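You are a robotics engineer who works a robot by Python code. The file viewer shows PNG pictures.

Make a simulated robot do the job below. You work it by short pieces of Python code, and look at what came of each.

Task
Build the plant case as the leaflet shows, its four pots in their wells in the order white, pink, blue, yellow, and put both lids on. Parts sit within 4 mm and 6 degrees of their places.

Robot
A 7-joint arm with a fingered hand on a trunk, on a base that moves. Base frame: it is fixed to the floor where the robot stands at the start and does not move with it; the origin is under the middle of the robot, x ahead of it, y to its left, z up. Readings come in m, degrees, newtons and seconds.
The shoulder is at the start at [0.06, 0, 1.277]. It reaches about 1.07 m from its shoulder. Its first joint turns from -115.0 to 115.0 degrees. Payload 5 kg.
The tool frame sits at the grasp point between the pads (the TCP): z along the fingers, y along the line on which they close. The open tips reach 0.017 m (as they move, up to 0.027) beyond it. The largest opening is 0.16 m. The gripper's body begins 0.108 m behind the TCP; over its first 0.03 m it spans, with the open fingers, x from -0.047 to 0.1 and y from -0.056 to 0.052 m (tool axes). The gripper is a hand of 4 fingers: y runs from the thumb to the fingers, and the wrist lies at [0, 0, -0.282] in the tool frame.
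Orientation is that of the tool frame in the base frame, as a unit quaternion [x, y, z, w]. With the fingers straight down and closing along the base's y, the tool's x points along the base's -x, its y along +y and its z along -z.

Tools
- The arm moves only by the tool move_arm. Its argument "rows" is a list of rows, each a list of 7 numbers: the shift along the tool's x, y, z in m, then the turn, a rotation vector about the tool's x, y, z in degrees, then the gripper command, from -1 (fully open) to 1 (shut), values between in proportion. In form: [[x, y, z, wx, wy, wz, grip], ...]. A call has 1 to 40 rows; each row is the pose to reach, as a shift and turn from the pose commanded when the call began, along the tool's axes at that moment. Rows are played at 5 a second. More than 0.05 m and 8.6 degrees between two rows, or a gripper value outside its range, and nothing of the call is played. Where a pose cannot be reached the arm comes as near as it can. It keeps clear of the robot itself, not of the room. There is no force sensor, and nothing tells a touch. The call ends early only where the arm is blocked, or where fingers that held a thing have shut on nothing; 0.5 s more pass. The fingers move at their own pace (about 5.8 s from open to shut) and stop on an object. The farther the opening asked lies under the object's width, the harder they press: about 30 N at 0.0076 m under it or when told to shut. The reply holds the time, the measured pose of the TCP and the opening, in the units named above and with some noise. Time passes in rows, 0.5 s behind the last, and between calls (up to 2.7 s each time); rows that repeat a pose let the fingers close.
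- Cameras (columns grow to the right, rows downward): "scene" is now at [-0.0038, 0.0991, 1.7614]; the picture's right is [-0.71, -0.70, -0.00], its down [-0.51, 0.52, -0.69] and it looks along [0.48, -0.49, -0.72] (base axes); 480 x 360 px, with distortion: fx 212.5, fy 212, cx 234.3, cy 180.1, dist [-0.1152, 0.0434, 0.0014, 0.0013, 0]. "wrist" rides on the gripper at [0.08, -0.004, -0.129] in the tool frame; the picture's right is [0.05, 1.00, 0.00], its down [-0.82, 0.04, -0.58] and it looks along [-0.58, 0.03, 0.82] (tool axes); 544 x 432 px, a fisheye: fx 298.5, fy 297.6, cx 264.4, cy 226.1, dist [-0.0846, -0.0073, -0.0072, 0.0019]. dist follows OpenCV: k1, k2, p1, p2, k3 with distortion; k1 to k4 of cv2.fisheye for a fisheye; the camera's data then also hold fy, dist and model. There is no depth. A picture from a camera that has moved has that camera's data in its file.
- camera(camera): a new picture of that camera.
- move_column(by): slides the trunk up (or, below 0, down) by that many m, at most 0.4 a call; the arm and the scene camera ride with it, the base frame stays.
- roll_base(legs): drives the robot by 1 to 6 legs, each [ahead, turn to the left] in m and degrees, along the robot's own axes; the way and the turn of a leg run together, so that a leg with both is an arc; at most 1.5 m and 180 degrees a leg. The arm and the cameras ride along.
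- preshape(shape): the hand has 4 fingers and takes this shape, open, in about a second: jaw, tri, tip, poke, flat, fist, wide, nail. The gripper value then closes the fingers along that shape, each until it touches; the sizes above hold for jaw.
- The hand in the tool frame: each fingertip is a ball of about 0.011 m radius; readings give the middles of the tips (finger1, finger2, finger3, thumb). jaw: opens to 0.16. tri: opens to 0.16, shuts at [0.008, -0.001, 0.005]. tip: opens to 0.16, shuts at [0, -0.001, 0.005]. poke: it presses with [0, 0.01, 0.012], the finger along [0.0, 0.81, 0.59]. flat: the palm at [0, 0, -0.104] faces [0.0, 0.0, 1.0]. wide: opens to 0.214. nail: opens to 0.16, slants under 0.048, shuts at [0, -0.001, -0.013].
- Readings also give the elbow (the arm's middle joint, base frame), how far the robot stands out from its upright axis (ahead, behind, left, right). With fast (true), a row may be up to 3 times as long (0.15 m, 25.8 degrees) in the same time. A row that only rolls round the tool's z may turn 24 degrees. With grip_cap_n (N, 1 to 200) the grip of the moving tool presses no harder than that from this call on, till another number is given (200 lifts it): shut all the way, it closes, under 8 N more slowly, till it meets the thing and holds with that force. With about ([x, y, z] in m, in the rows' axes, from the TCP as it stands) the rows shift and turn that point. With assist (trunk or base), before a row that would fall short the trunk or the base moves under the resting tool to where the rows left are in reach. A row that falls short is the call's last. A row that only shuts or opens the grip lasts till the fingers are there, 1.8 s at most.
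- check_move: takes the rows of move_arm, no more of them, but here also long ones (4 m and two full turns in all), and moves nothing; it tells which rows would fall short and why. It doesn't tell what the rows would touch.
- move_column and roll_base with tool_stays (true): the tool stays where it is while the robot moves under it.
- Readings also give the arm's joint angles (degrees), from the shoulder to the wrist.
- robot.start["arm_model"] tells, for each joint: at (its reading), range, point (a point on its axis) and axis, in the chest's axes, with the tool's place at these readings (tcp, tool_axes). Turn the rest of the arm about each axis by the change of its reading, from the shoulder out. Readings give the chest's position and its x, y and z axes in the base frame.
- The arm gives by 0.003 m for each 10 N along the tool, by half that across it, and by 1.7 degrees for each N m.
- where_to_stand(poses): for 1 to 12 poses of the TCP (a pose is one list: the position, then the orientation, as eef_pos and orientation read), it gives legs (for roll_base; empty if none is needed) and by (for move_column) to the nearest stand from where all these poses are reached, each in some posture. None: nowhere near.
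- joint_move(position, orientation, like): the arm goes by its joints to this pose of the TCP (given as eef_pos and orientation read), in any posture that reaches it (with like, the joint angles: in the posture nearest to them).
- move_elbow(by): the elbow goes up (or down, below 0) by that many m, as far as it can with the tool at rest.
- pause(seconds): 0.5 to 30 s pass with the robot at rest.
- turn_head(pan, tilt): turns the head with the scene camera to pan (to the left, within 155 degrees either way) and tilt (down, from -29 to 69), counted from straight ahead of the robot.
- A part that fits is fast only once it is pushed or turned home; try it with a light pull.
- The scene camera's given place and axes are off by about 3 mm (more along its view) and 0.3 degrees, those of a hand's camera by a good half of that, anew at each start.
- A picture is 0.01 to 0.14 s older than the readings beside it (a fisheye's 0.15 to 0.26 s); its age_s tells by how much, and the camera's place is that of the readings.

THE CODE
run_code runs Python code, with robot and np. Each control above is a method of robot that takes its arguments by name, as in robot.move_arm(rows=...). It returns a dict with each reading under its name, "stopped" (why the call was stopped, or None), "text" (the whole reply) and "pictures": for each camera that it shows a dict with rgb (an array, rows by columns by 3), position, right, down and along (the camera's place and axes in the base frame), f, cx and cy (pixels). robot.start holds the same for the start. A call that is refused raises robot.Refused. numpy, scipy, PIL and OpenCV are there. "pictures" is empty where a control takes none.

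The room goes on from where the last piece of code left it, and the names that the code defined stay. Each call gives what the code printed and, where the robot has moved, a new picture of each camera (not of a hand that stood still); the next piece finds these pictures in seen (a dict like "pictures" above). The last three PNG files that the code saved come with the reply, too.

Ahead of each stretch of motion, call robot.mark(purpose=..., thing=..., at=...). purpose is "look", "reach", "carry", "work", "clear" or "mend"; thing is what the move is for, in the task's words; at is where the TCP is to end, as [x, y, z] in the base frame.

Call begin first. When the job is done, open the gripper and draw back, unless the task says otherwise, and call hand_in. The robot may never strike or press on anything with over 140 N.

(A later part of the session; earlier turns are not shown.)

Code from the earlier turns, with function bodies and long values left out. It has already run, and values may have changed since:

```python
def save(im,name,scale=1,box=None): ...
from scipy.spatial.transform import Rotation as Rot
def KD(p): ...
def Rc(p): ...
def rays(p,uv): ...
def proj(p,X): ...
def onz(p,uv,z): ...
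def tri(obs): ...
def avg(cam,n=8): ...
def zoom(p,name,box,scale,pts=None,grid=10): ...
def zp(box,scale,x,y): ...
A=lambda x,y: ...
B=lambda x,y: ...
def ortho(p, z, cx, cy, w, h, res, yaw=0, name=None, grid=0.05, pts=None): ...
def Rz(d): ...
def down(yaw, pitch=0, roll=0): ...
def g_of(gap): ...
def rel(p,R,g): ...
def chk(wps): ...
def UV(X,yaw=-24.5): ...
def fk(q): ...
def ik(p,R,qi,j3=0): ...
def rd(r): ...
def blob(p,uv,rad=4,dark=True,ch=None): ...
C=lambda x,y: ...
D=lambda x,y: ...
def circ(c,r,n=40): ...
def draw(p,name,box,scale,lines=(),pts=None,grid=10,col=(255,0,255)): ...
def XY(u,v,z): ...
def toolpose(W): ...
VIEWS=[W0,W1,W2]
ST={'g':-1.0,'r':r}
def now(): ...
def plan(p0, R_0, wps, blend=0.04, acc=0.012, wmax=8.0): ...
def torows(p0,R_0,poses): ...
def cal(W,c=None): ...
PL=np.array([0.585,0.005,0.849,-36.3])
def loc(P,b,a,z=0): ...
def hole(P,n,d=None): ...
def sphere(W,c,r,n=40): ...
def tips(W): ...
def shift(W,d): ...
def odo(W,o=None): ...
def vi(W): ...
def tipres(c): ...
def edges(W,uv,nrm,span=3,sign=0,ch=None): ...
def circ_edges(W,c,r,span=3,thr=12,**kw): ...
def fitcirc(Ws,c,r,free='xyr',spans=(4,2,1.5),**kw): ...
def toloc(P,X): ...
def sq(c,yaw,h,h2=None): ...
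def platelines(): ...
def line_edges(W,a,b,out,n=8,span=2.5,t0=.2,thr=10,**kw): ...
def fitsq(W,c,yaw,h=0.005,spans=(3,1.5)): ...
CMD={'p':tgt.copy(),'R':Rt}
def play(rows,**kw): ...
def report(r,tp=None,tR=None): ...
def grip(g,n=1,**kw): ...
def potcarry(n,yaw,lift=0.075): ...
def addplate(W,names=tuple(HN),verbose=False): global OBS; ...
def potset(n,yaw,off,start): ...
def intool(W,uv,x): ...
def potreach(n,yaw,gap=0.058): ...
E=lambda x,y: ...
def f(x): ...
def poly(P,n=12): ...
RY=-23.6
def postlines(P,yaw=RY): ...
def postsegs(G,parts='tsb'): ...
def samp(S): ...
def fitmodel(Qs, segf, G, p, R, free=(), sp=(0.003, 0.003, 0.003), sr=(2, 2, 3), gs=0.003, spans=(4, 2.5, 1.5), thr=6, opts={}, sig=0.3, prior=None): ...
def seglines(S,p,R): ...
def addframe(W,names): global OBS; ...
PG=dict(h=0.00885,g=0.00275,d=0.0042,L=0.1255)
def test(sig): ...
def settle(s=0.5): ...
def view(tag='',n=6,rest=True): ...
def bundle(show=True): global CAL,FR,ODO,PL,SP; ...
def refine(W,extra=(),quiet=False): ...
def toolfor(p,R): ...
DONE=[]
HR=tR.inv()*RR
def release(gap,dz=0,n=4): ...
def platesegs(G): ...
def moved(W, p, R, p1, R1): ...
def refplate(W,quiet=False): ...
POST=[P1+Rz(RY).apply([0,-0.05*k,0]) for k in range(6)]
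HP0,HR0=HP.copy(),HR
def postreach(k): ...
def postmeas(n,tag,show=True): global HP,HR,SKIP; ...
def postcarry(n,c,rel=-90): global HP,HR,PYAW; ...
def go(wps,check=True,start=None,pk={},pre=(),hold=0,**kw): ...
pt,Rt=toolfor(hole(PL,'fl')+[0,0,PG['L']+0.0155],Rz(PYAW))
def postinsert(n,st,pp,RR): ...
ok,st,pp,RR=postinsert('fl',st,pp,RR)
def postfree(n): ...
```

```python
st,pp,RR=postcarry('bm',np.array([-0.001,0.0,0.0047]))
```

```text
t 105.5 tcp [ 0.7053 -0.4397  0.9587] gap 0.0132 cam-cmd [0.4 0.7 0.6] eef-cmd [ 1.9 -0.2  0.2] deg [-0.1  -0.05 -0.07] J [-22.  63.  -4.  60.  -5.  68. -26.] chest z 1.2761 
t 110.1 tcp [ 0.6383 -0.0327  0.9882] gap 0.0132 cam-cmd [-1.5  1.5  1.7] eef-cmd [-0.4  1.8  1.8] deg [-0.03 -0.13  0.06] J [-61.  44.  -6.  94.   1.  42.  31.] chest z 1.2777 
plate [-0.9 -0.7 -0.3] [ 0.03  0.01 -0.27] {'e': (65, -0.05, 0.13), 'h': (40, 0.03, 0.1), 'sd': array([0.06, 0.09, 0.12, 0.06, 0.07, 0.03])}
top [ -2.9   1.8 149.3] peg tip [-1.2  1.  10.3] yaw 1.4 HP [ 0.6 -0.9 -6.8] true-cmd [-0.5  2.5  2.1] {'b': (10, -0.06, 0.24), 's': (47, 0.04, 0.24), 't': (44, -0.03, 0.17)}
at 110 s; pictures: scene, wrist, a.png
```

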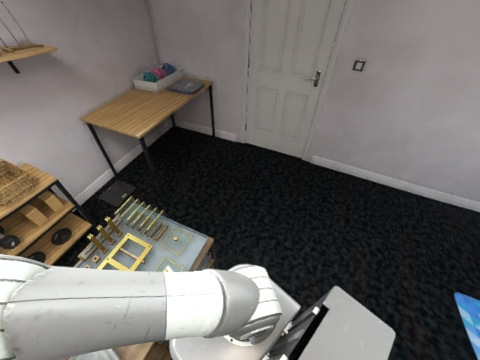

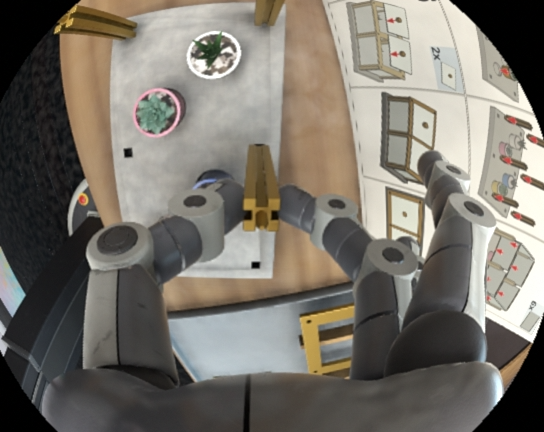

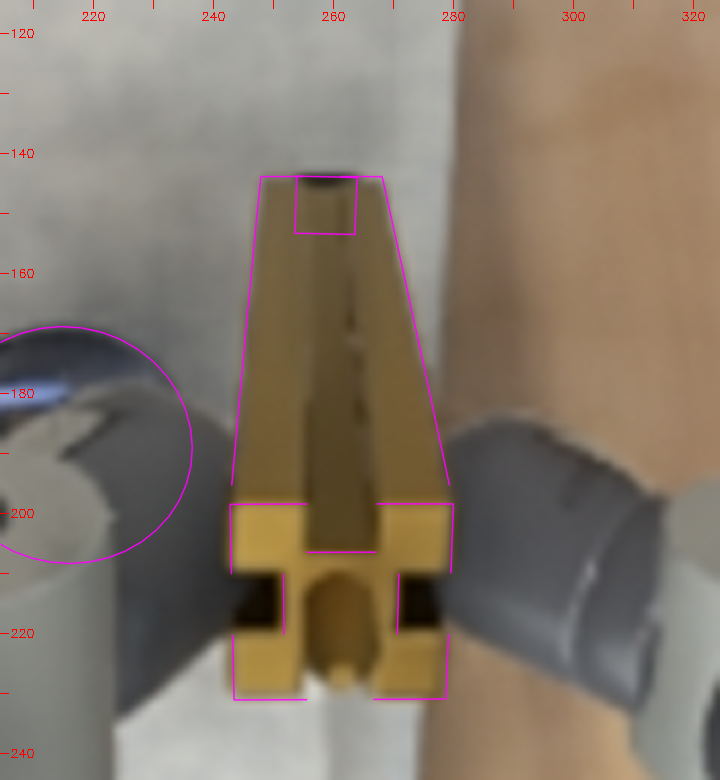

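```python
def postmouth(n,st,pp,RR):
    pt,Rt=toolfor(hole(PL,n)+[0,0,PG['L']+0.016],Rz(PYAW))
    go([dict(p=pt,R=Rt,v=0.005)],start=st,hold=2)
    st,pp,RR=postmeas(n,'mouth')
    e=np.linalg.norm((pp+RR.apply([0,0,-PG['L']-0.013])-hole(PL,n))[:2])
    if e<0.0016: return postinsert(n,st,pp,RR)
    return False,st,pp,RR
ok,st,pp,RR=postmouth('bm',st,pp,RR);print(ok)
```

```text
t 111.0 tcp [ 0.6409 -0.0362  0.981 ] gap 0.0132 cam-cmd [-0.1  1.   1.8] eef-cmd [0.1 0.2 0.8] deg [ 0.13 -0.06  0.3 ] J [-60.  45.  -5.  93.   2.  42.  31.] chest z 1.2777 
plate [-0.2 -0.2 -0.8] [ 0.17  0.05 -0.01] {'e': (65, -0.03, 0.18), 'h': (40, 0.1, 0.15), 'sd': array([0.06, 0.09, 0.12, 0.06, 0.07, 0.03])}
top [  0.5  -0.5 142.5] peg tip [ 0.6 -0.6  3.5] yaw -1.7 HP [ 0.5 -1.3 -6.6] true-cmd [0.  1.6 2.8] {'b': (10, 0.08, 0.28), 's': (46, -0.03, 0.27), 't': (44, 0.05, 0.25)}
t 111.9 tcp [ 0.6419 -0.0343  0.9714] gap 0.0132 cam-cmd [1.1 2.  0.7] eef-cmd [0.2 0.6 0.9] deg [ 0.14 -0.07  0.27] J [-60.  46.  -5.  93.   2.  41.  31.] chest z 1.2777 
plate [ 0.5  1.  -4.1] [ 0.07 -0.   -0.1 ] {'e': (64, 0.01, 0.19), 'h': (40, 0.04, 0.1), 'sd': array([0.06, 0.1 , 0.13, 0.06, 0.07, 0.03])}
top [  0.8   0.1 136. ] peg tip [-0.1 -0.1 -3. ] yaw -1.2 HP [ 0.4 -1.  -6.5] true-cmd [0.6 1.3 4.9] {'b': (10, -0.0, 0.03), 's': (47, -0.03, 0.15), 't': (44, 0.02, 0.29)}
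t 113.0 tcp [ 0.6404 -0.0331  0.9638] gap 0.0140 cam-cmd [-0.   3.1 10.1] eef-cmd [ 0.4  0.7 10.3] deg [ 0.39 -0.54  0.26] J [-60.  47.  -5.  93.   3.  39.  32.] chest z 1.2774 
plate [ 0.2  1.8 -1.1] [ 0.11 -0.03 -0.11] {'e': (64, 0.02, 0.13), 'h': (40, 0.05, 0.1), 'sd': array([0.05, 0.09, 0.12, 0.05, 0.07, 0.03])}
top [ -0.2  -0.6 125.5] peg tip [ -0.1   0.4 -13.5] yaw -0.9 HP [ 0.  -0.8 -6.7] true-cmd [-0.1  1.6 11.3] {'b': (10, 0.01, 0.05), 's': (48, -0.09, 0.22), 't': (44, 0.06, 0.2)}
t 113.7 tcp [ 0.6406 -0.0339  0.9648] gap 0.0136 cam-cmd [0.2 2.3 2.6] eef-cmd [0.9 0.3 2.9] deg [ 0.23 -0.2   0.28] J [-60.  46.  -5.  93.   2.  40.  32.] chest z 1.2771 
plate [-0.3  0.5  0.2] [-0.01  0.03 -0.03] {'e': (62, 0.04, 0.19), 'h': (40, 0.09, 0.14), 'sd': array([0.05, 0.09, 0.12, 0.06, 0.07, 0.03])}
top [  0.1  -0.2 125.2] peg tip [ -0.3   0.3 -13.8] yaw -1.3 HP [-0.1 -0.8 -6.7] true-cmd [0.4 1.8 2.4] {'b': (10, 0.04, 0.06), 's': (48, 0.01, 0.22), 't': (44, 0.02, 0.12)}
rise -0.3
True
at 114 s; pictures: scene, wrist, a.png
```

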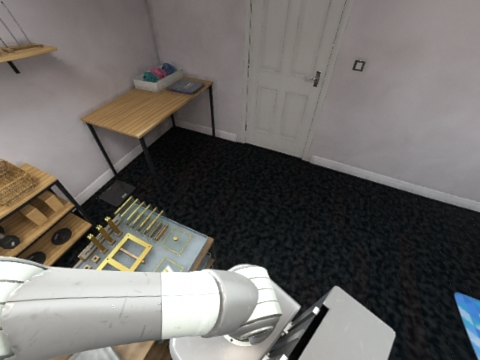

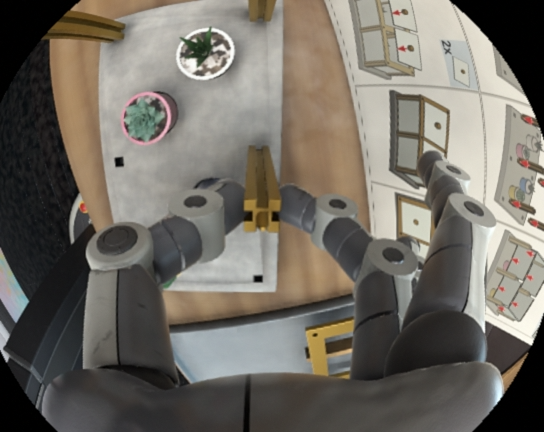

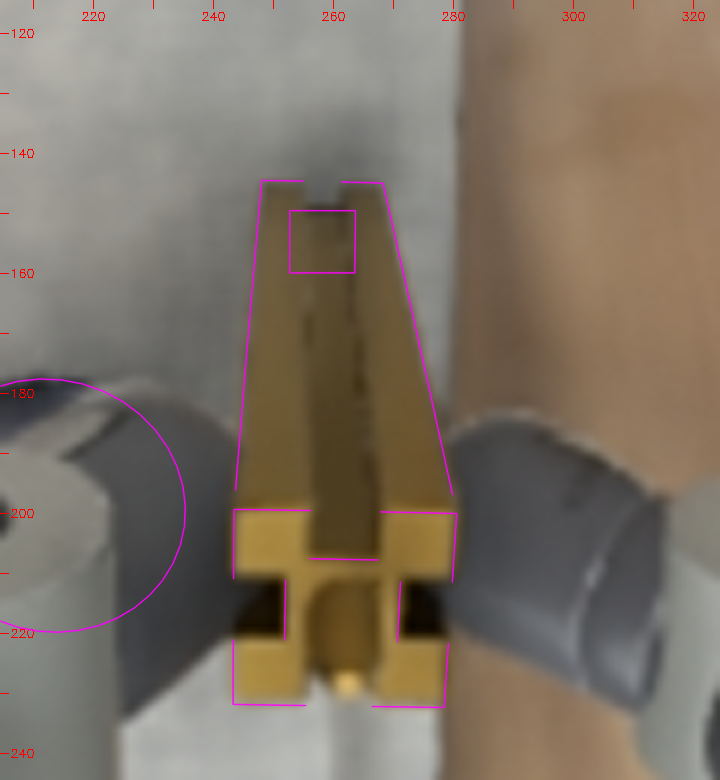

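```python
z0=st[0][2];go([dict(p=CMD['p']+[0,0,0.0045],v=0.005)],hold=3)
st,pp,RR=postmeas('bm','pulled');print('rise %.1f'%((st[0][2]-z0)*1000))
```

```text
t 114.6 tcp [ 0.642  -0.0336  0.9661] gap 0.0133 cam-cmd [ 1.6  2.6 -0.5] eef-cmd [-0.2  0.7 -1.7] deg [ 0.09 -0.09  0.25] J [-61.  46.  -6.  93.   4.  40.  30.] chest z 1.2758 
plate [1.4 1.1 0.1] [ 0.   -0.03 -0.08] {'e': (63, 0.02, 0.17), 'h': (40, 0.08, 0.1), 'sd': array([0.05, 0.09, 0.12, 0.06, 0.07, 0.03])}
top [ -0.1   0.  126.2] peg tip [ -0.3   0.2 -12.8] yaw -1.7 HP [ 0.3 -1.1 -6.3] true-cmd [ 0.3  1.6 -0.6] {'b': (10, -0.04, 0.22), 's': (48, 0.03, 0.23), 't': (44, 0.08, 0.35)}
rise 1.4
at 115 s; pictures: scene, wrist, a.png
```

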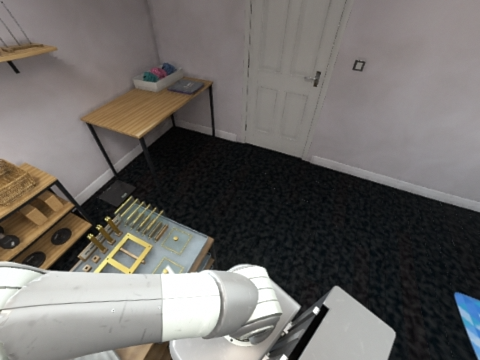

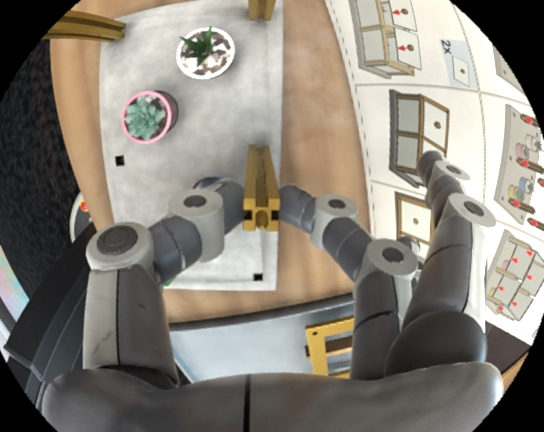

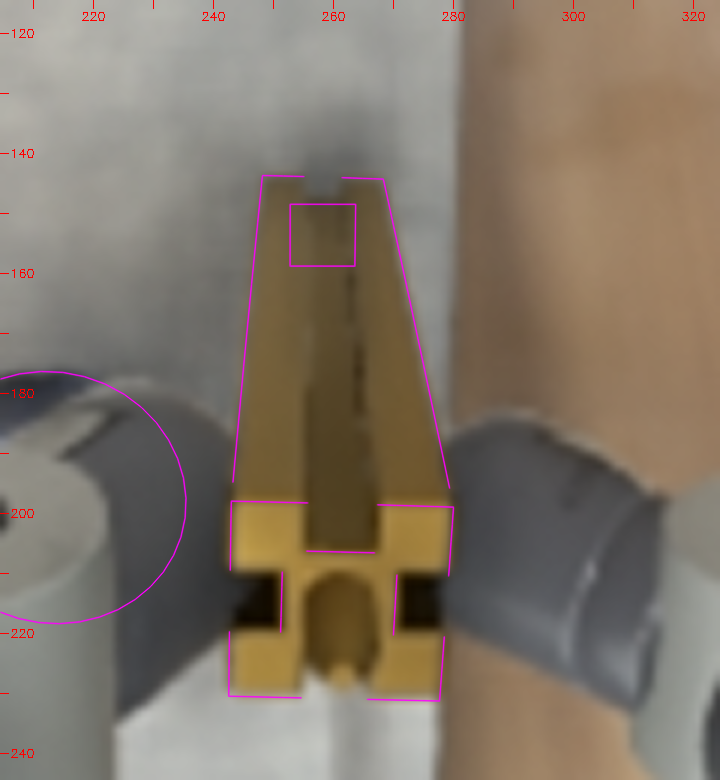

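```python
def postfree(n,dz=-0.004):
    robot.mark(purpose='clear',thing='post',at=list(CMD['p']))
    p0,R_0=CMD['p'],CMD['R'];r=play(torows(p0,R_0,[(p0+[0,0,dz],R_0,1.0)]+[(p0+[0,0,dz],R_0,g_of(0.036))]*3));report(r);DONE.append(n)
    st,pp,RR=postmeas(n,'free '+n,False);CMD['p']=0.3*CMD['p']+0.7*st[0]
def postreach(k):
    Rg=down(RY-90,-8);pg=POST[k]+[0,0,-0.011]-Rg.apply([-0.0007,-0.0004,0.0045])
    robot.mark(purpose='reach',thing='post',at=list(pg))
    u=UV(pg)[0]
    go([dict(p=CMD['p']+[0,0,0.075],b=0.035,g=g_of(0.036)),dict(p=XY(0.66,min(u[1]+0.15,0.0),1.04),R=Rg,b=0.08),dict(p=np.r_[pg[:2],1.035],b=0.035),dict(p=pg+[0,0,0.025]),dict(p=pg,v=0.015)],hold=2)
    W=view('at post%d'%(k+1),rest=False);V=addframe(W,['bl','fl'] if k<3 else ['bm','fm']);tp,tR=toolpose(V)
    pp,RR,G2,info=fitmodel([cal(V)],postsegs,PG,POST[k],Rz(RY+90),sp=(.002,.002,.0005),sr=(.3,.3,3));c=tR.inv().apply(pp+[0,0,-0.011]-tp)
    print('post',np.round((pp-POST[k])*1000,1),RR.as_euler('xyz',degrees=True),'contact in tool',np.round(c*1000,1),info)
    draw(cal(V),'a.png',(200,120,330,250),6,seglines(postsegs(G2),pp,RR))
    return c
postfree('bm')
c=postreach(3)
```

```text
t 116.5 tcp [ 0.6399 -0.0355  0.9621] gap 0.0368 cam-cmd [-0.5  0.7 -0.6] eef-cmd [-0.2 -1.4  1.9] deg [ 0.08 -0.05  0.26] J [-61.  46.  -6.  93.   4.  40.  30.] chest z 1.2758 
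plate [-0.5 -0.2 -1.7] [ 0.05  0.03 -0.11] {'e': (61, -0.05, 0.15), 'h': (40, 0.02, 0.16), 'sd': array([0.05, 0.1 , 0.12, 0.05, 0.07, 0.03])}
top [ -0.3  -0.6 124.4] peg tip [ -0.   -0.1 -14.6] yaw -2.0 HP [ 0.3 -1.3 -6.7] true-cmd [0.  1.2 1.2] {'b': (10, -0.01, 0.05), 's': (48, -0.08, 0.24), 't': (44, -0.02, 0.2)}
t 120.8 tcp [ 0.6858 -0.486   0.9587] gap 0.0368 cam-cmd [ 1.  -0.1  0.5] eef-cmd [-1.4 -2.1  0.7] deg [-0.13  0.11 -0.19] J [-17.  63.  -2.  59.  -8.  69. -29.] chest z 1.2758 
bm 3.37 fm 3.18 refine [-1.58 -0.75  0.95 -0.04  0.04 -0.03] res 0.04
post [0.2 0.2 0. ] [ 0.2423  0.248  65.5199] contact in tool [0.5 0.1 6.2] {'b': (10, 0.03, 0.07), 's': (46, -0.08, 0.24), 't': (44, 0.22, 0.34), 'sd': array([0.14, 0.04, 0.31, 0.05, 0.06, 0.31])}
at 121 s; pictures: scene, wrist, a.png
```

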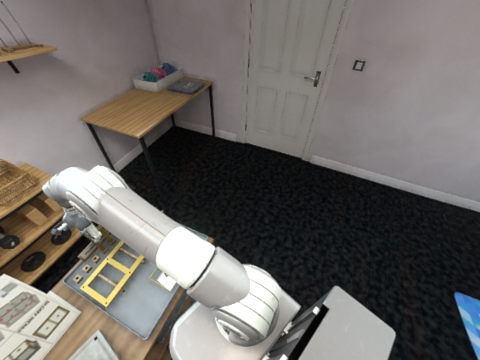

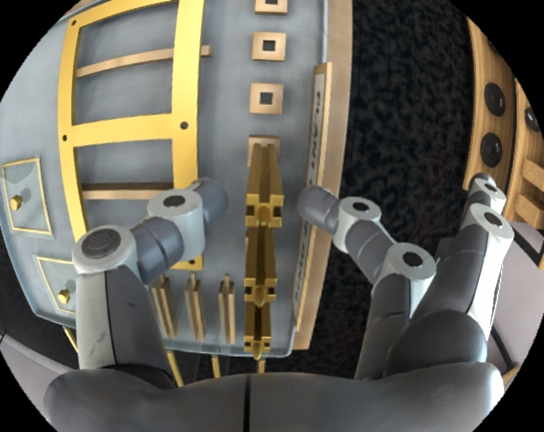

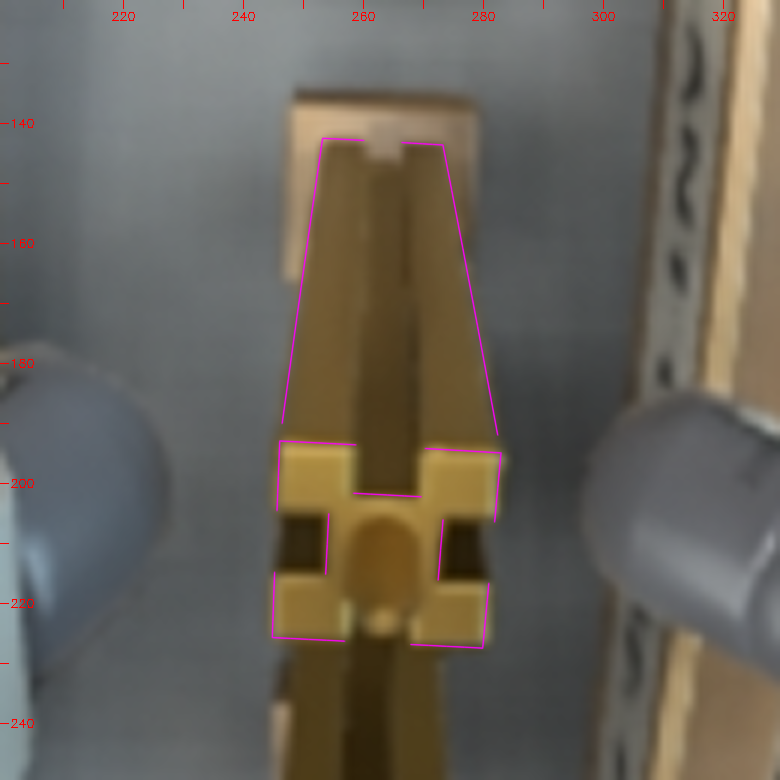

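```python
for W in VIEWS:
    if 'free' in W.get('tag',''):
        R=toolpose(W)[1];y=R.apply([0,1,0]);print(W['tag'],round((np.degrees(np.arctan2(y[1],y[0]))-PL[3]+45)%90-45,2))
def unyaw(HRx,k=1.0):
    y=HRx.inv().apply([0,1,0]);a=(np.degrees(np.arctan2(y[1],y[0]))+45)%90-45;return HRx*Rz(a*k),a
HR0,a=unyaw(HR0);print(a)
def postinsert(n,st,pp,RR):
    tip=pp+RR.apply([0,0,-PG['L']-0.013]);d=hole(PL,n)-tip;dz=d[2]-0.006;d[2]=0
    zn=CMD['p'][2]-(pp[2]-PL[2]-0.125)   # commanded height at which the shoulder just touches
    go([dict(p=st[0]+d+[0,0,-0.001],v=0.003,b=0.0005),dict(p=st[0]+d+[0,0,dz],v=0.003)],start=st,hold=1)
    st,pp,RR=postmeas(n,'half',False)
    if pp[2]-PL[2]-PG['L']>0.0108: print('NOT IN');return False,st,pp,RR
    d=(hole(PL,n)-pp)*0.5;pt=np.r_[CMD['p'][:2]+d[:2],zn-0.007]
    robot.mark(purpose='work',thing='post',at=list(pt))
    go([dict(p=pt,v=0.005)],hold=1)
    st,pp,RR=postmeas(n,'pressed',False)
    if pp[2]-PL[2]-PG['L']>0.0012: print('NOT DOWN');return False,st,pp,RR
    z0=st[0][2];go([dict(p=CMD['p']+[0,0,0.0105],v=0.006)],hold=2)
    st,pp,RR=postmeas(n,'pulled');print('rise %.1f'%((st[0][2]-z0)*1000))
    return st[0][2]-z0<0.0018,st,pp,RR
def postmouth(n,st,pp,RR):
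    global HR
    HR=unyaw(HR,0.7)[0]
    pt,Rt=toolfor(hole(PL,n)+[0,0,PG['L']+0.016],Rz(PYAW))
    go([dict(p=pt,R=Rt,v=0.005)],start=st,hold=2)
    st,pp,RR=postmeas(n,'mouth')
    e=np.linalg.norm((pp+RR.apply([0,0,-PG['L']-0.013])-hole(PL,n))[:2])
    if e<0.0016: return postinsert(n,st,pp,RR)
    return False,st,pp,RR
st,pp,RR=postcarry('fm',c)
```

```text
post1 free 0.46
free fl -0.19
free bm -2.19
-1.0107618347383465
t 122.3 tcp [ 0.6856 -0.4854  0.9584] gap 0.0137 cam-cmd [ 0.1 -0.6  0. ] eef-cmd [ 0.3 -2.8 -0.6] deg [ 0.01 -0.05 -0.11] J [-17.  64.  -2.  59.  -8.  69. -29.] chest z 1.2758 
t 127.9 tcp [0.534  0.0467 0.9878] gap 0.0137 cam-cmd [ 2.6  0.3 -0.1] eef-cmd [ 1.8 -0.8  0.6] deg [-0.28  0.07 -0.05] J [-71.  36.  -4. 109.  -1.  33.  47.] chest z 1.2771 
plate [ 1.9 -0.2 -0.5] [ 0.03 -0.1  -0.06] {'e': (66, -0.02, 0.18), 'h': (20, 0.09, 0.09), 'sd': array([0.06, 0.13, 0.13, 0.07, 0.07, 0.03])}
top [ -0.    0.8 148.6] peg tip [ 0.4 -1.2  9.6] yaw 0.7 HP [ 0.3 -0.3 -6.2] true-cmd [1.  0.6 0.5] {'b': (7, 0.16, 0.2), 's': (47, -0.17, 0.22), 't': (43, 0.01, 0.28)}
at 128 s; pictures: scene, wrist, a.png
```

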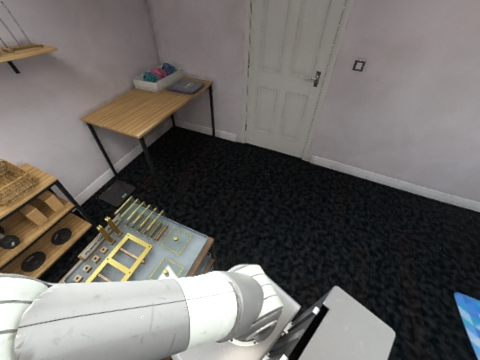

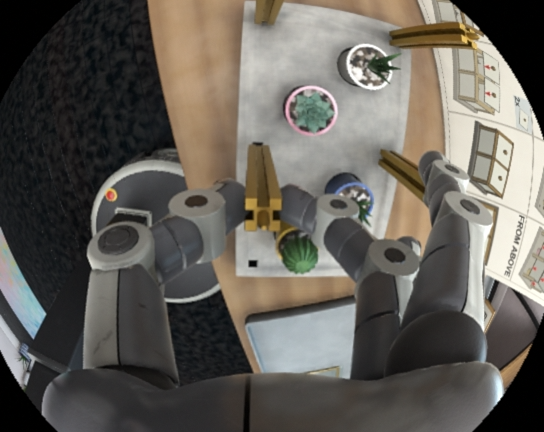

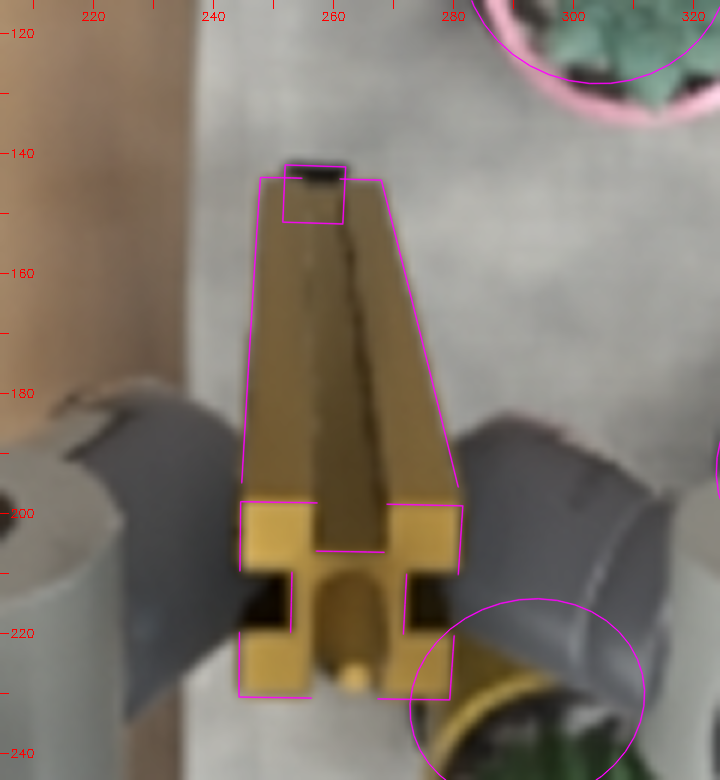

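```python
ok,st,pp,RR=postmouth('fm',st,pp,RR);print(ok)
```

```text
t 128.8 tcp [0.5331 0.0465 0.9813] gap 0.0137 cam-cmd [ 2.1  0.6 -0.1] eef-cmd [ 2.1 -1.8  0.2] deg [-0.2  -0.04  0.2 ] J [-70.  36.  -3. 110.   0.  30.  46.] chest z 1.2771 
plate [ 0.6  0.6 -1.1] [ 0.11 -0.08  0.11] {'e': (65, 0.0, 0.11), 'h': (20, 0.06, 0.08), 'sd': array([0.05, 0.13, 0.12, 0.07, 0.07, 0.03])}
top [  0.7   0.4 142.8] peg tip [1.2 0.4 3.8] yaw 1.1 HP [ 0.5 -0.3 -6.4] true-cmd [1.7 0.4 1.1] {'b': (10, 0.03, 0.06), 's': (46, -0.12, 0.25), 't': (44, 0.1, 0.35)}
t 130.0 tcp [0.5313 0.0466 0.9705] gap 0.0137 cam-cmd [ 1.5  0.3 -1. ] eef-cmd [ 0.9 -0.5 -0. ] deg [-0.26 -0.06  0.19] J [-70.  38.  -2. 110.   1.  29.  47.] chest z 1.2771 
plate [ 1.2  0.3 -3.6] [ 0.03 -0.16  0.01] {'e': (64, -0.04, 0.16), 'h': (20, 0.2, 0.2), 'sd': array([0.06, 0.14, 0.12, 0.07, 0.07, 0.03])}
top [ -1.4  -0.7 135.2] peg tip [-0.2 -0.1 -3.8] yaw 0.4 HP [ 0.7 -0.5 -6.9] true-cmd [0.7 0.  2.7] {'b': (10, -0.01, 0.02), 's': (47, 0.01, 0.22), 't': (40, -0.09, 0.28)}
t 131.0 tcp [0.5322 0.0467 0.9638] gap 0.0141 cam-cmd [1.6 0.5 7.3] eef-cmd [ 0.6 -1.   7.1] deg [-0.09 -0.27  0.1 ] J [-70.  39.  -2. 110.   1.  28.  47.] chest z 1.278 
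plate [ 0.7  0.7 -0.1] [ 0.   -0.13 -0.06] {'e': (60, -0.02, 0.13), 'h': (20, 0.21, 0.21), 'sd': array([0.05, 0.14, 0.12, 0.06, 0.07, 0.03])}
top [  0.5  -0.4 125.1] peg tip [ -0.3   0.1 -13.9] yaw 0.4 HP [ 0.7  0.1 -7. ] true-cmd [ 1.1 -0.3  7.6] {'b': (10, 0.02, 0.12), 's': (48, -0.01, 0.2), 't': (44, -0.06, 0.28)}
t 131.9 tcp [0.5316 0.0459 0.9651] gap 0.0136 cam-cmd [ 1.  -0.4 -2. ] eef-cmd [ 2.1 -2.  -1.3] deg [-0.32  0.09  0.21] J [-70.  38.  -2. 110.   1.  28.  47.] chest z 1.2779 
plate [-0.2 -0.3 -0.2] [-0.   -0.09  0.12] {'e': (60, -0.0, 0.11), 'h': (20, 0.05, 0.15), 'sd': array([0.05, 0.14, 0.12, 0.06, 0.07, 0.03])}
top [  0.4   0.4 126.7] peg tip [ -0.3   0.4 -12.3] yaw -0.1 HP [ 1.  -0.  -7.3] true-cmd [ 1.5  0.1 -1.7] {'b': (10, 0.01, 0.17), 's': (48, -0.02, 0.21), 't': (40, -0.01, 0.12)}
rise 1.2
True
at 132 s; pictures: scene, wrist, a.png
```

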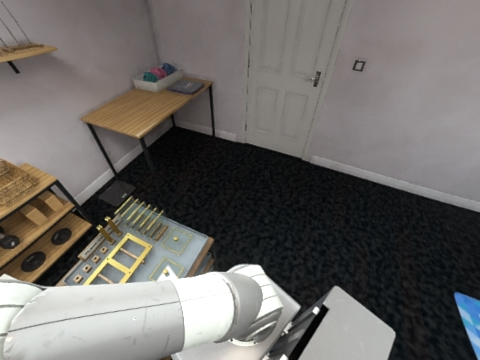

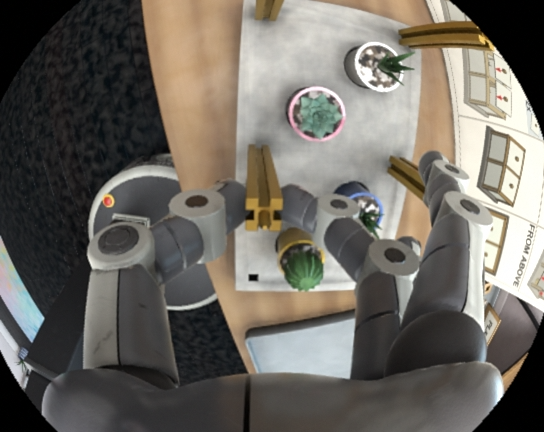

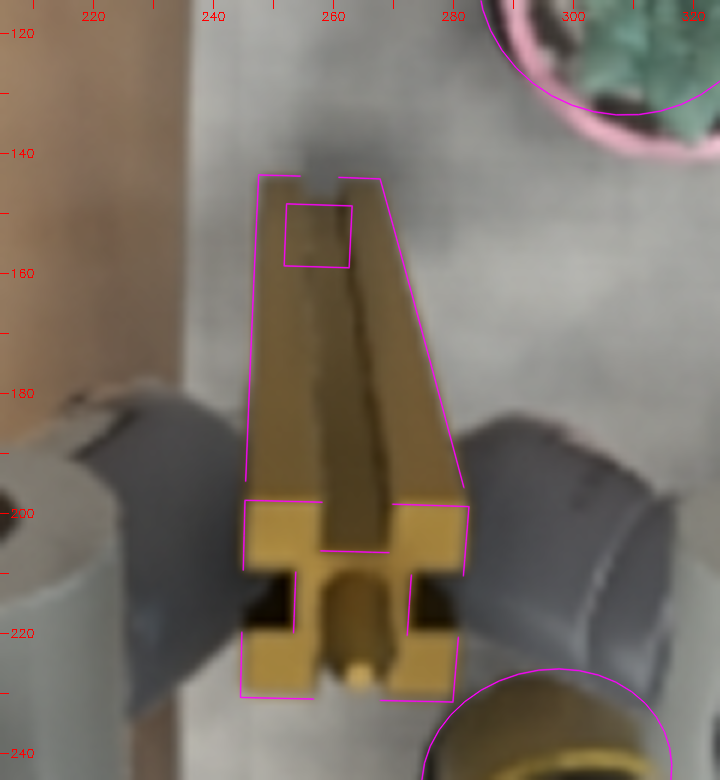

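```python
postfree('fm')
c=postreach(4)
assert abs(c[0])<0.003 and abs(c[1])<0.003 and 0.002<c[2]<0.008
st,pp,RR=postcarry('br',c)
```

```text
t 133.6 tcp [0.5314 0.0469 0.9621] gap 0.0358 cam-cmd [ 0.9  0.6 -0.9] eef-cmd [ 0.6 -0.1 -0.4] deg [-0.09  0.03  0.31] J [-70.  39.  -2. 110.   1.  28.  47.] chest z 1.2781 
plate [ 0.3  0.8 -1.4] [ 0.06 -0.09  0.11] {'e': (61, 0.01, 0.14), 'h': (20, 0.05, 0.09), 'sd': array([0.05, 0.14, 0.12, 0.06, 0.07, 0.03])}
top [  0.6  -0.2 125.7] peg tip [  0.3   0.1 -13.3] yaw 1.3 HP [ 0.9  0.7 -8.1] true-cmd [0.8 0.1 0.5] {'b': (10, -0.03, 0.04), 's': (48, 0.01, 0.23), 't': (41, -0.08, 0.13)}
t 138.3 tcp [ 0.6648 -0.5305  0.9578] gap 0.0361 cam-cmd [-0.   1.2 -0.4] eef-cmd [0.1 0.2 0.9] deg [ 0.2  -0.03 -0.13] J [-12.  64.   1.  57. -11.  70. -31.] chest z 1.2775 
bm 3.47 fm 3.25 refine [-0.68 -0.25  1.09 -0.01  0.03 -0.08] res 0.07
post [-0.1  0.1  0.7] [ 0.0297 -0.0084 66.5219] contact in tool [-1.2  0.6  4.5] {'b': (10, 0.03, 0.08), 's': (45, -0.11, 0.25), 't': (44, -0.01, 0.2), 'sd': array([0.14, 0.03, 0.32, 0.05, 0.06, 0.3 ])}
t 140.7 tcp [ 0.6653 -0.5312  0.9585] gap 0.0145 cam-cmd [-0.1  1.3  0.4] eef-cmd [ 0.3 -0.8 -0.1] deg [ 0.04 -0.   -0.17] J [-12.  64.   1.  57. -11.  70. -31.] chest z 1.2775 
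t 145.5 tcp [ 0.559  -0.1439  0.9859] gap 0.0145 cam-cmd [-0.1 -1.5 -0.5] eef-cmd [-0.4 -2.6  1.1] deg [0.2  0.21 0.08] J [-44.  34.   3. 113.  -2.  31.  26.] chest z 1.2775 
plate [ 1.3 -2.2 -1.7] [-0.06 -0.01 -0.02] {'e': (48, -0.03, 0.19), 'h': (20, -0.02, 0.12), 'sd': array([0.1 , 0.11, 0.23, 0.07, 0.08, 0.05])}
top [ -0.5  -0.1 148.5] peg tip [-1.  -1.6  9.6] yaw 1.2 HP [ 0.9  1.  -7.1] true-cmd [-1.4  0.5  1.1] {'b': (8, 0.02, 0.1), 's': (48, -0.02, 0.19), 't': (44, -0.02, 0.15)}
at 146 s; pictures: scene, wrist, a.png
```

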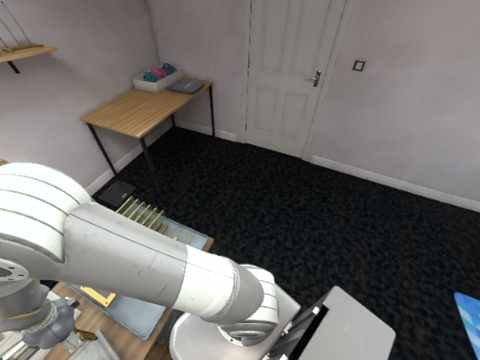

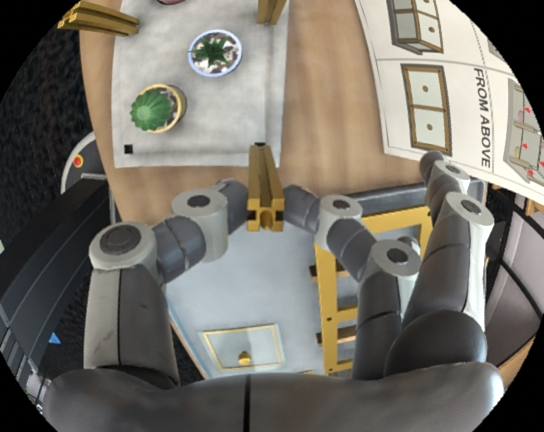

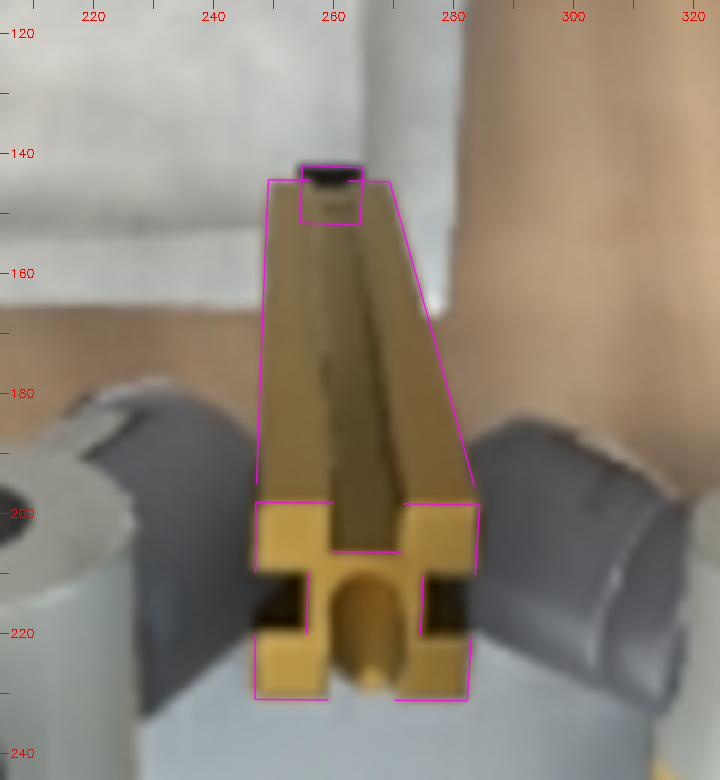

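```python
ok,st,pp,RR=postmouth('br',st,pp,RR);print(ok)
```

```text
t 146.4 tcp [ 0.559  -0.1436  0.9807] gap 0.0145 cam-cmd [-0.7 -1.   0.9] eef-cmd [ 0.5 -0.2  0.8] deg [-0.16 -0.01 -0.05] J [-44.  35.   3. 113.  -1.  29.  26.] chest z 1.2775 
plate [-0.2 -1.6  0.2] [-0.04  0.02 -0.07] {'e': (48, 0.03, 0.16), 'h': (20, 0.11, 0.12), 'sd': array([0.09, 0.1 , 0.22, 0.07, 0.08, 0.05])}
top [  0.8   0.6 141.7] peg tip [1.8 0.1 2.7] yaw 1.1 HP [ 1.   1.  -7.1] true-cmd [-0.4  0.4  0.7] {'b': (10, -0.01, 0.04), 's': (48, 0.05, 0.21), 't': (44, -0.07, 0.16)}
False
at 146 s; pictures: scene, wrist, a.png
```

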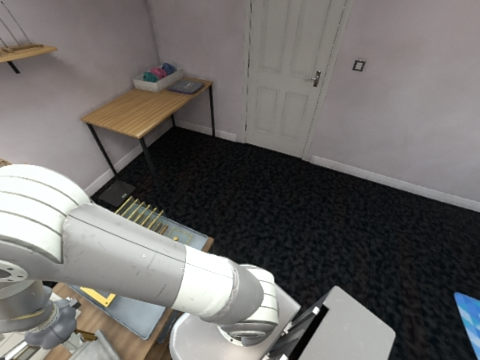

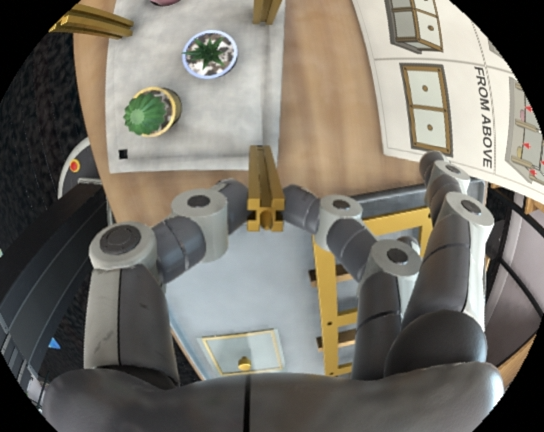

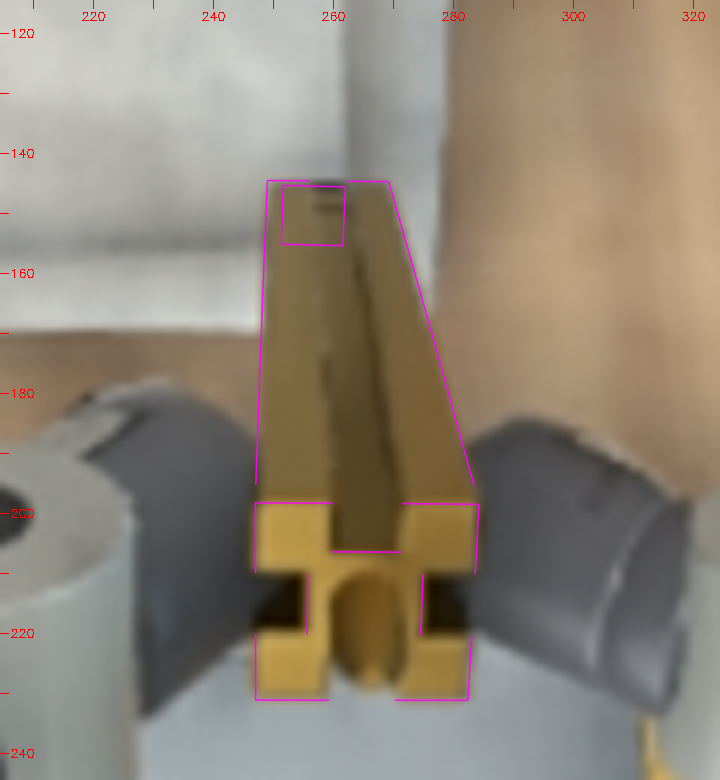

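```python
ok,st,pp,RR=postinsert('br',st,pp,RR);print(ok)
```

```text
t 147.6 tcp [ 0.5577 -0.142   0.9717] gap 0.0145 cam-cmd [-0.5 -0.4  0.6] eef-cmd [ 0.4 -0.4  0.5] deg [-0.22 -0.    0.  ] J [-44.  36.   3. 114.  -0.  28.  27.] chest z 1.2775 
plate [ 0.6 -1.2 -1.5] [-0.04 -0.   -0.05] {'e': (47, -0.0, 0.13), 'h': (20, 0.07, 0.11), 'sd': array([0.1 , 0.1 , 0.21, 0.07, 0.08, 0.05])}
top [ -1.6   0.4 134.4] peg tip [-0.5 -0.2 -4.6] yaw 1.0 HP [ 1.   0.9 -7.2] true-cmd [-1.   0.7  2. ] {'b': (10, 0.0, 0.05), 's': (48, -0.02, 0.2), 't': (44, -0.01, 0.12)}
t 148.6 tcp [ 0.5584 -0.1421  0.9623] gap 0.0150 cam-cmd [-0.4  0.2  6.2] eef-cmd [-0.3 -1.1  7.6] deg [-0.05 -0.28  0.01] J [-44.  37.   3. 113.   0.  26.  27.] chest z 1.2779 
plate [ 0.6 -0.1 -0.9] [-0.04  0.01 -0.05] {'e': (44, 0.02, 0.18), 'h': (20, 0.09, 0.17), 'sd': array([0.1 , 0.11, 0.21, 0.07, 0.08, 0.05])}
top [ -0.1  -0.1 126. ] peg tip [ -1.    0.3 -13. ] yaw 1.0 HP [ 1.3  1.4 -8.8] true-cmd [-0.9  0.2  7. ] {'b': (10, 0.05, 0.05), 's': (48, -0.23, 0.3), 't': (43, -0.06, 0.06)}
t 149.5 tcp [ 0.5581 -0.1413  0.9649] gap 0.0147 cam-cmd [-0.7  1.  -1.6] eef-cmd [ 0.4 -0.4 -1.9] deg [-0.12 -0.08  0.02] J [-44.  37.   3. 113.  -0.  27.  27.] chest z 1.2778 
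plate [0.2 0.7 0.4] [-0.02  0.01 -0.  ] {'e': (45, -0.02, 0.14), 'h': (20, -0.05, 0.09), 'sd': array([0.09, 0.11, 0.2 , 0.07, 0.08, 0.05])}
top [ -0.3   0.  126.1] peg tip [ -0.1  -0.1 -12.9] yaw 0.5 HP [ 1.2  1.1 -7.5] true-cmd [-0.9  0.2 -2.1] {'b': (10, -0.06, 0.16), 's': (47, 0.14, 0.18), 't': (44, 0.04, 0.22)}
rise 1.4
True
at 150 s; pictures: scene, wrist, a.png
```

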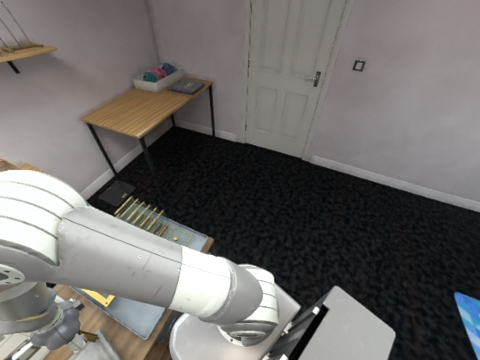

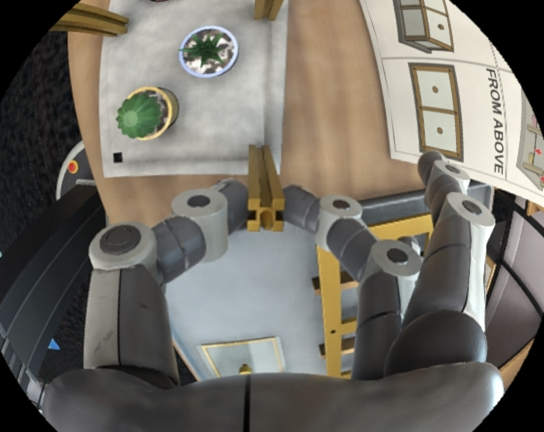

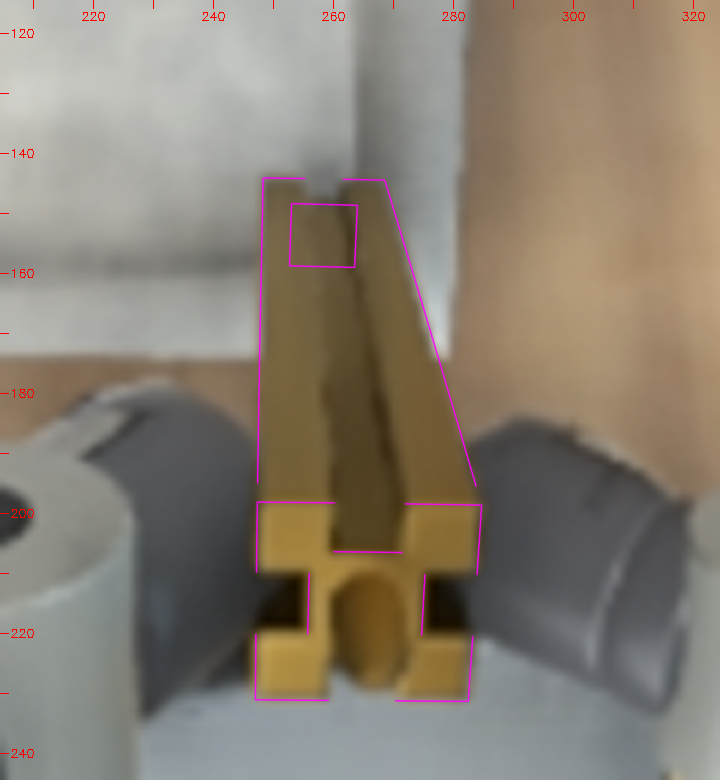

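```python
postfree('br')
c=postreach(5);WP6=VIEWS[-1]
assert abs(c[0])<0.003 and abs(c[1])<0.003 and 0.002<c[2]<0.008
st,pp,RR=postcarry('fr',c)
zoom(WP6,'b.png',(0,130,340,390),4)
```

```text
t 151.2 tcp [ 0.5567 -0.1418  0.9624] gap 0.0370 cam-cmd [-2.1  0.4 -0.2] eef-cmd [-2.1 -0.6  0.5] deg [-0.2  -0.11 -0.04] J [-44.  37.   3. 114.  -0.  27.  27.] chest z 1.278 
plate [-0.2 -0.2 -0.8] [-0.04  0.02 -0.06] {'e': (44, -0.0, 0.12), 'h': (20, -0.1, 0.15), 'sd': array([0.1 , 0.11, 0.21, 0.07, 0.08, 0.05])}
top [ -0.3  -0.3 126. ] peg tip [ -0.5   0.1 -13. ] yaw 1.4 HP [ 1.4  2.  -8.8] true-cmd [-1.7  0.5  0.5] {'b': (10, 0.13, 0.27), 's': (48, -0.35, 0.38), 't': (44, 0.03, 0.17)}
t 155.4 tcp [ 0.6459 -0.5767  0.9592] gap 0.0369 cam-cmd [1.1 0.8 1.1] eef-cmd [ 1.6 -0.2  2.4] deg [-0.02  0.01 -0.09] J [ -7.  66.   3.  54. -14.  73. -35.] chest z 1.2776 
bm 3.4 fm 3.22 refine [-0.9  -0.11  0.45 -0.    0.05 -0.03] res 0.04
post [-0.1  0.6  0.9] [ 0.0344  0.0598 66.2692] contact in tool [-0.9 -0.5  5.1] {'b': (10, -0.02, 0.14), 's': (45, 0.04, 0.26), 't': (44, -0.17, 0.3), 'sd': array([0.14, 0.04, 0.31, 0.05, 0.06, 0.3 ])}
t 157.9 tcp [ 0.6451 -0.5769  0.9585] gap 0.0138 cam-cmd [0.7 0.7 0.3] eef-cmd [1.7 0.1 0.6] deg [ 0.09 -0.07 -0.04] J [ -7.  66.   3.  54. -14.  73. -35.] chest z 1.2776 
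t 163.1 tcp [ 0.4532 -0.0604  0.9859] gap 0.0138 cam-cmd [ 2.4  1.3 -1. ] eef-cmd [-0.  -1.2 -0.1] deg [0.09 0.32 0.25] J [-52.  26.   8. 129.  -7.  21.  48.] chest z 1.2776 
plate [ 0.8  1.  -1.7] [ 0.02 -0.   -0.02] {'e': (48, -0.0, 0.17), 'sd': array([0.09, 0.13, 0.24, 0.07, 0.08, 0.06])}
top [  2.9   1.3 147.9] peg tip [ 0.6 -0.6  8.9] yaw 1.6 HP [ 0.6  1.8 -6.2] true-cmd [1.7 0.3 0.7] {'b': (8, 0.07, 0.07), 's': (48, -0.07, 0.14), 't': (44, 0.03, 0.22)}
at 163 s; pictures: scene, wrist, a.png, b.png
```

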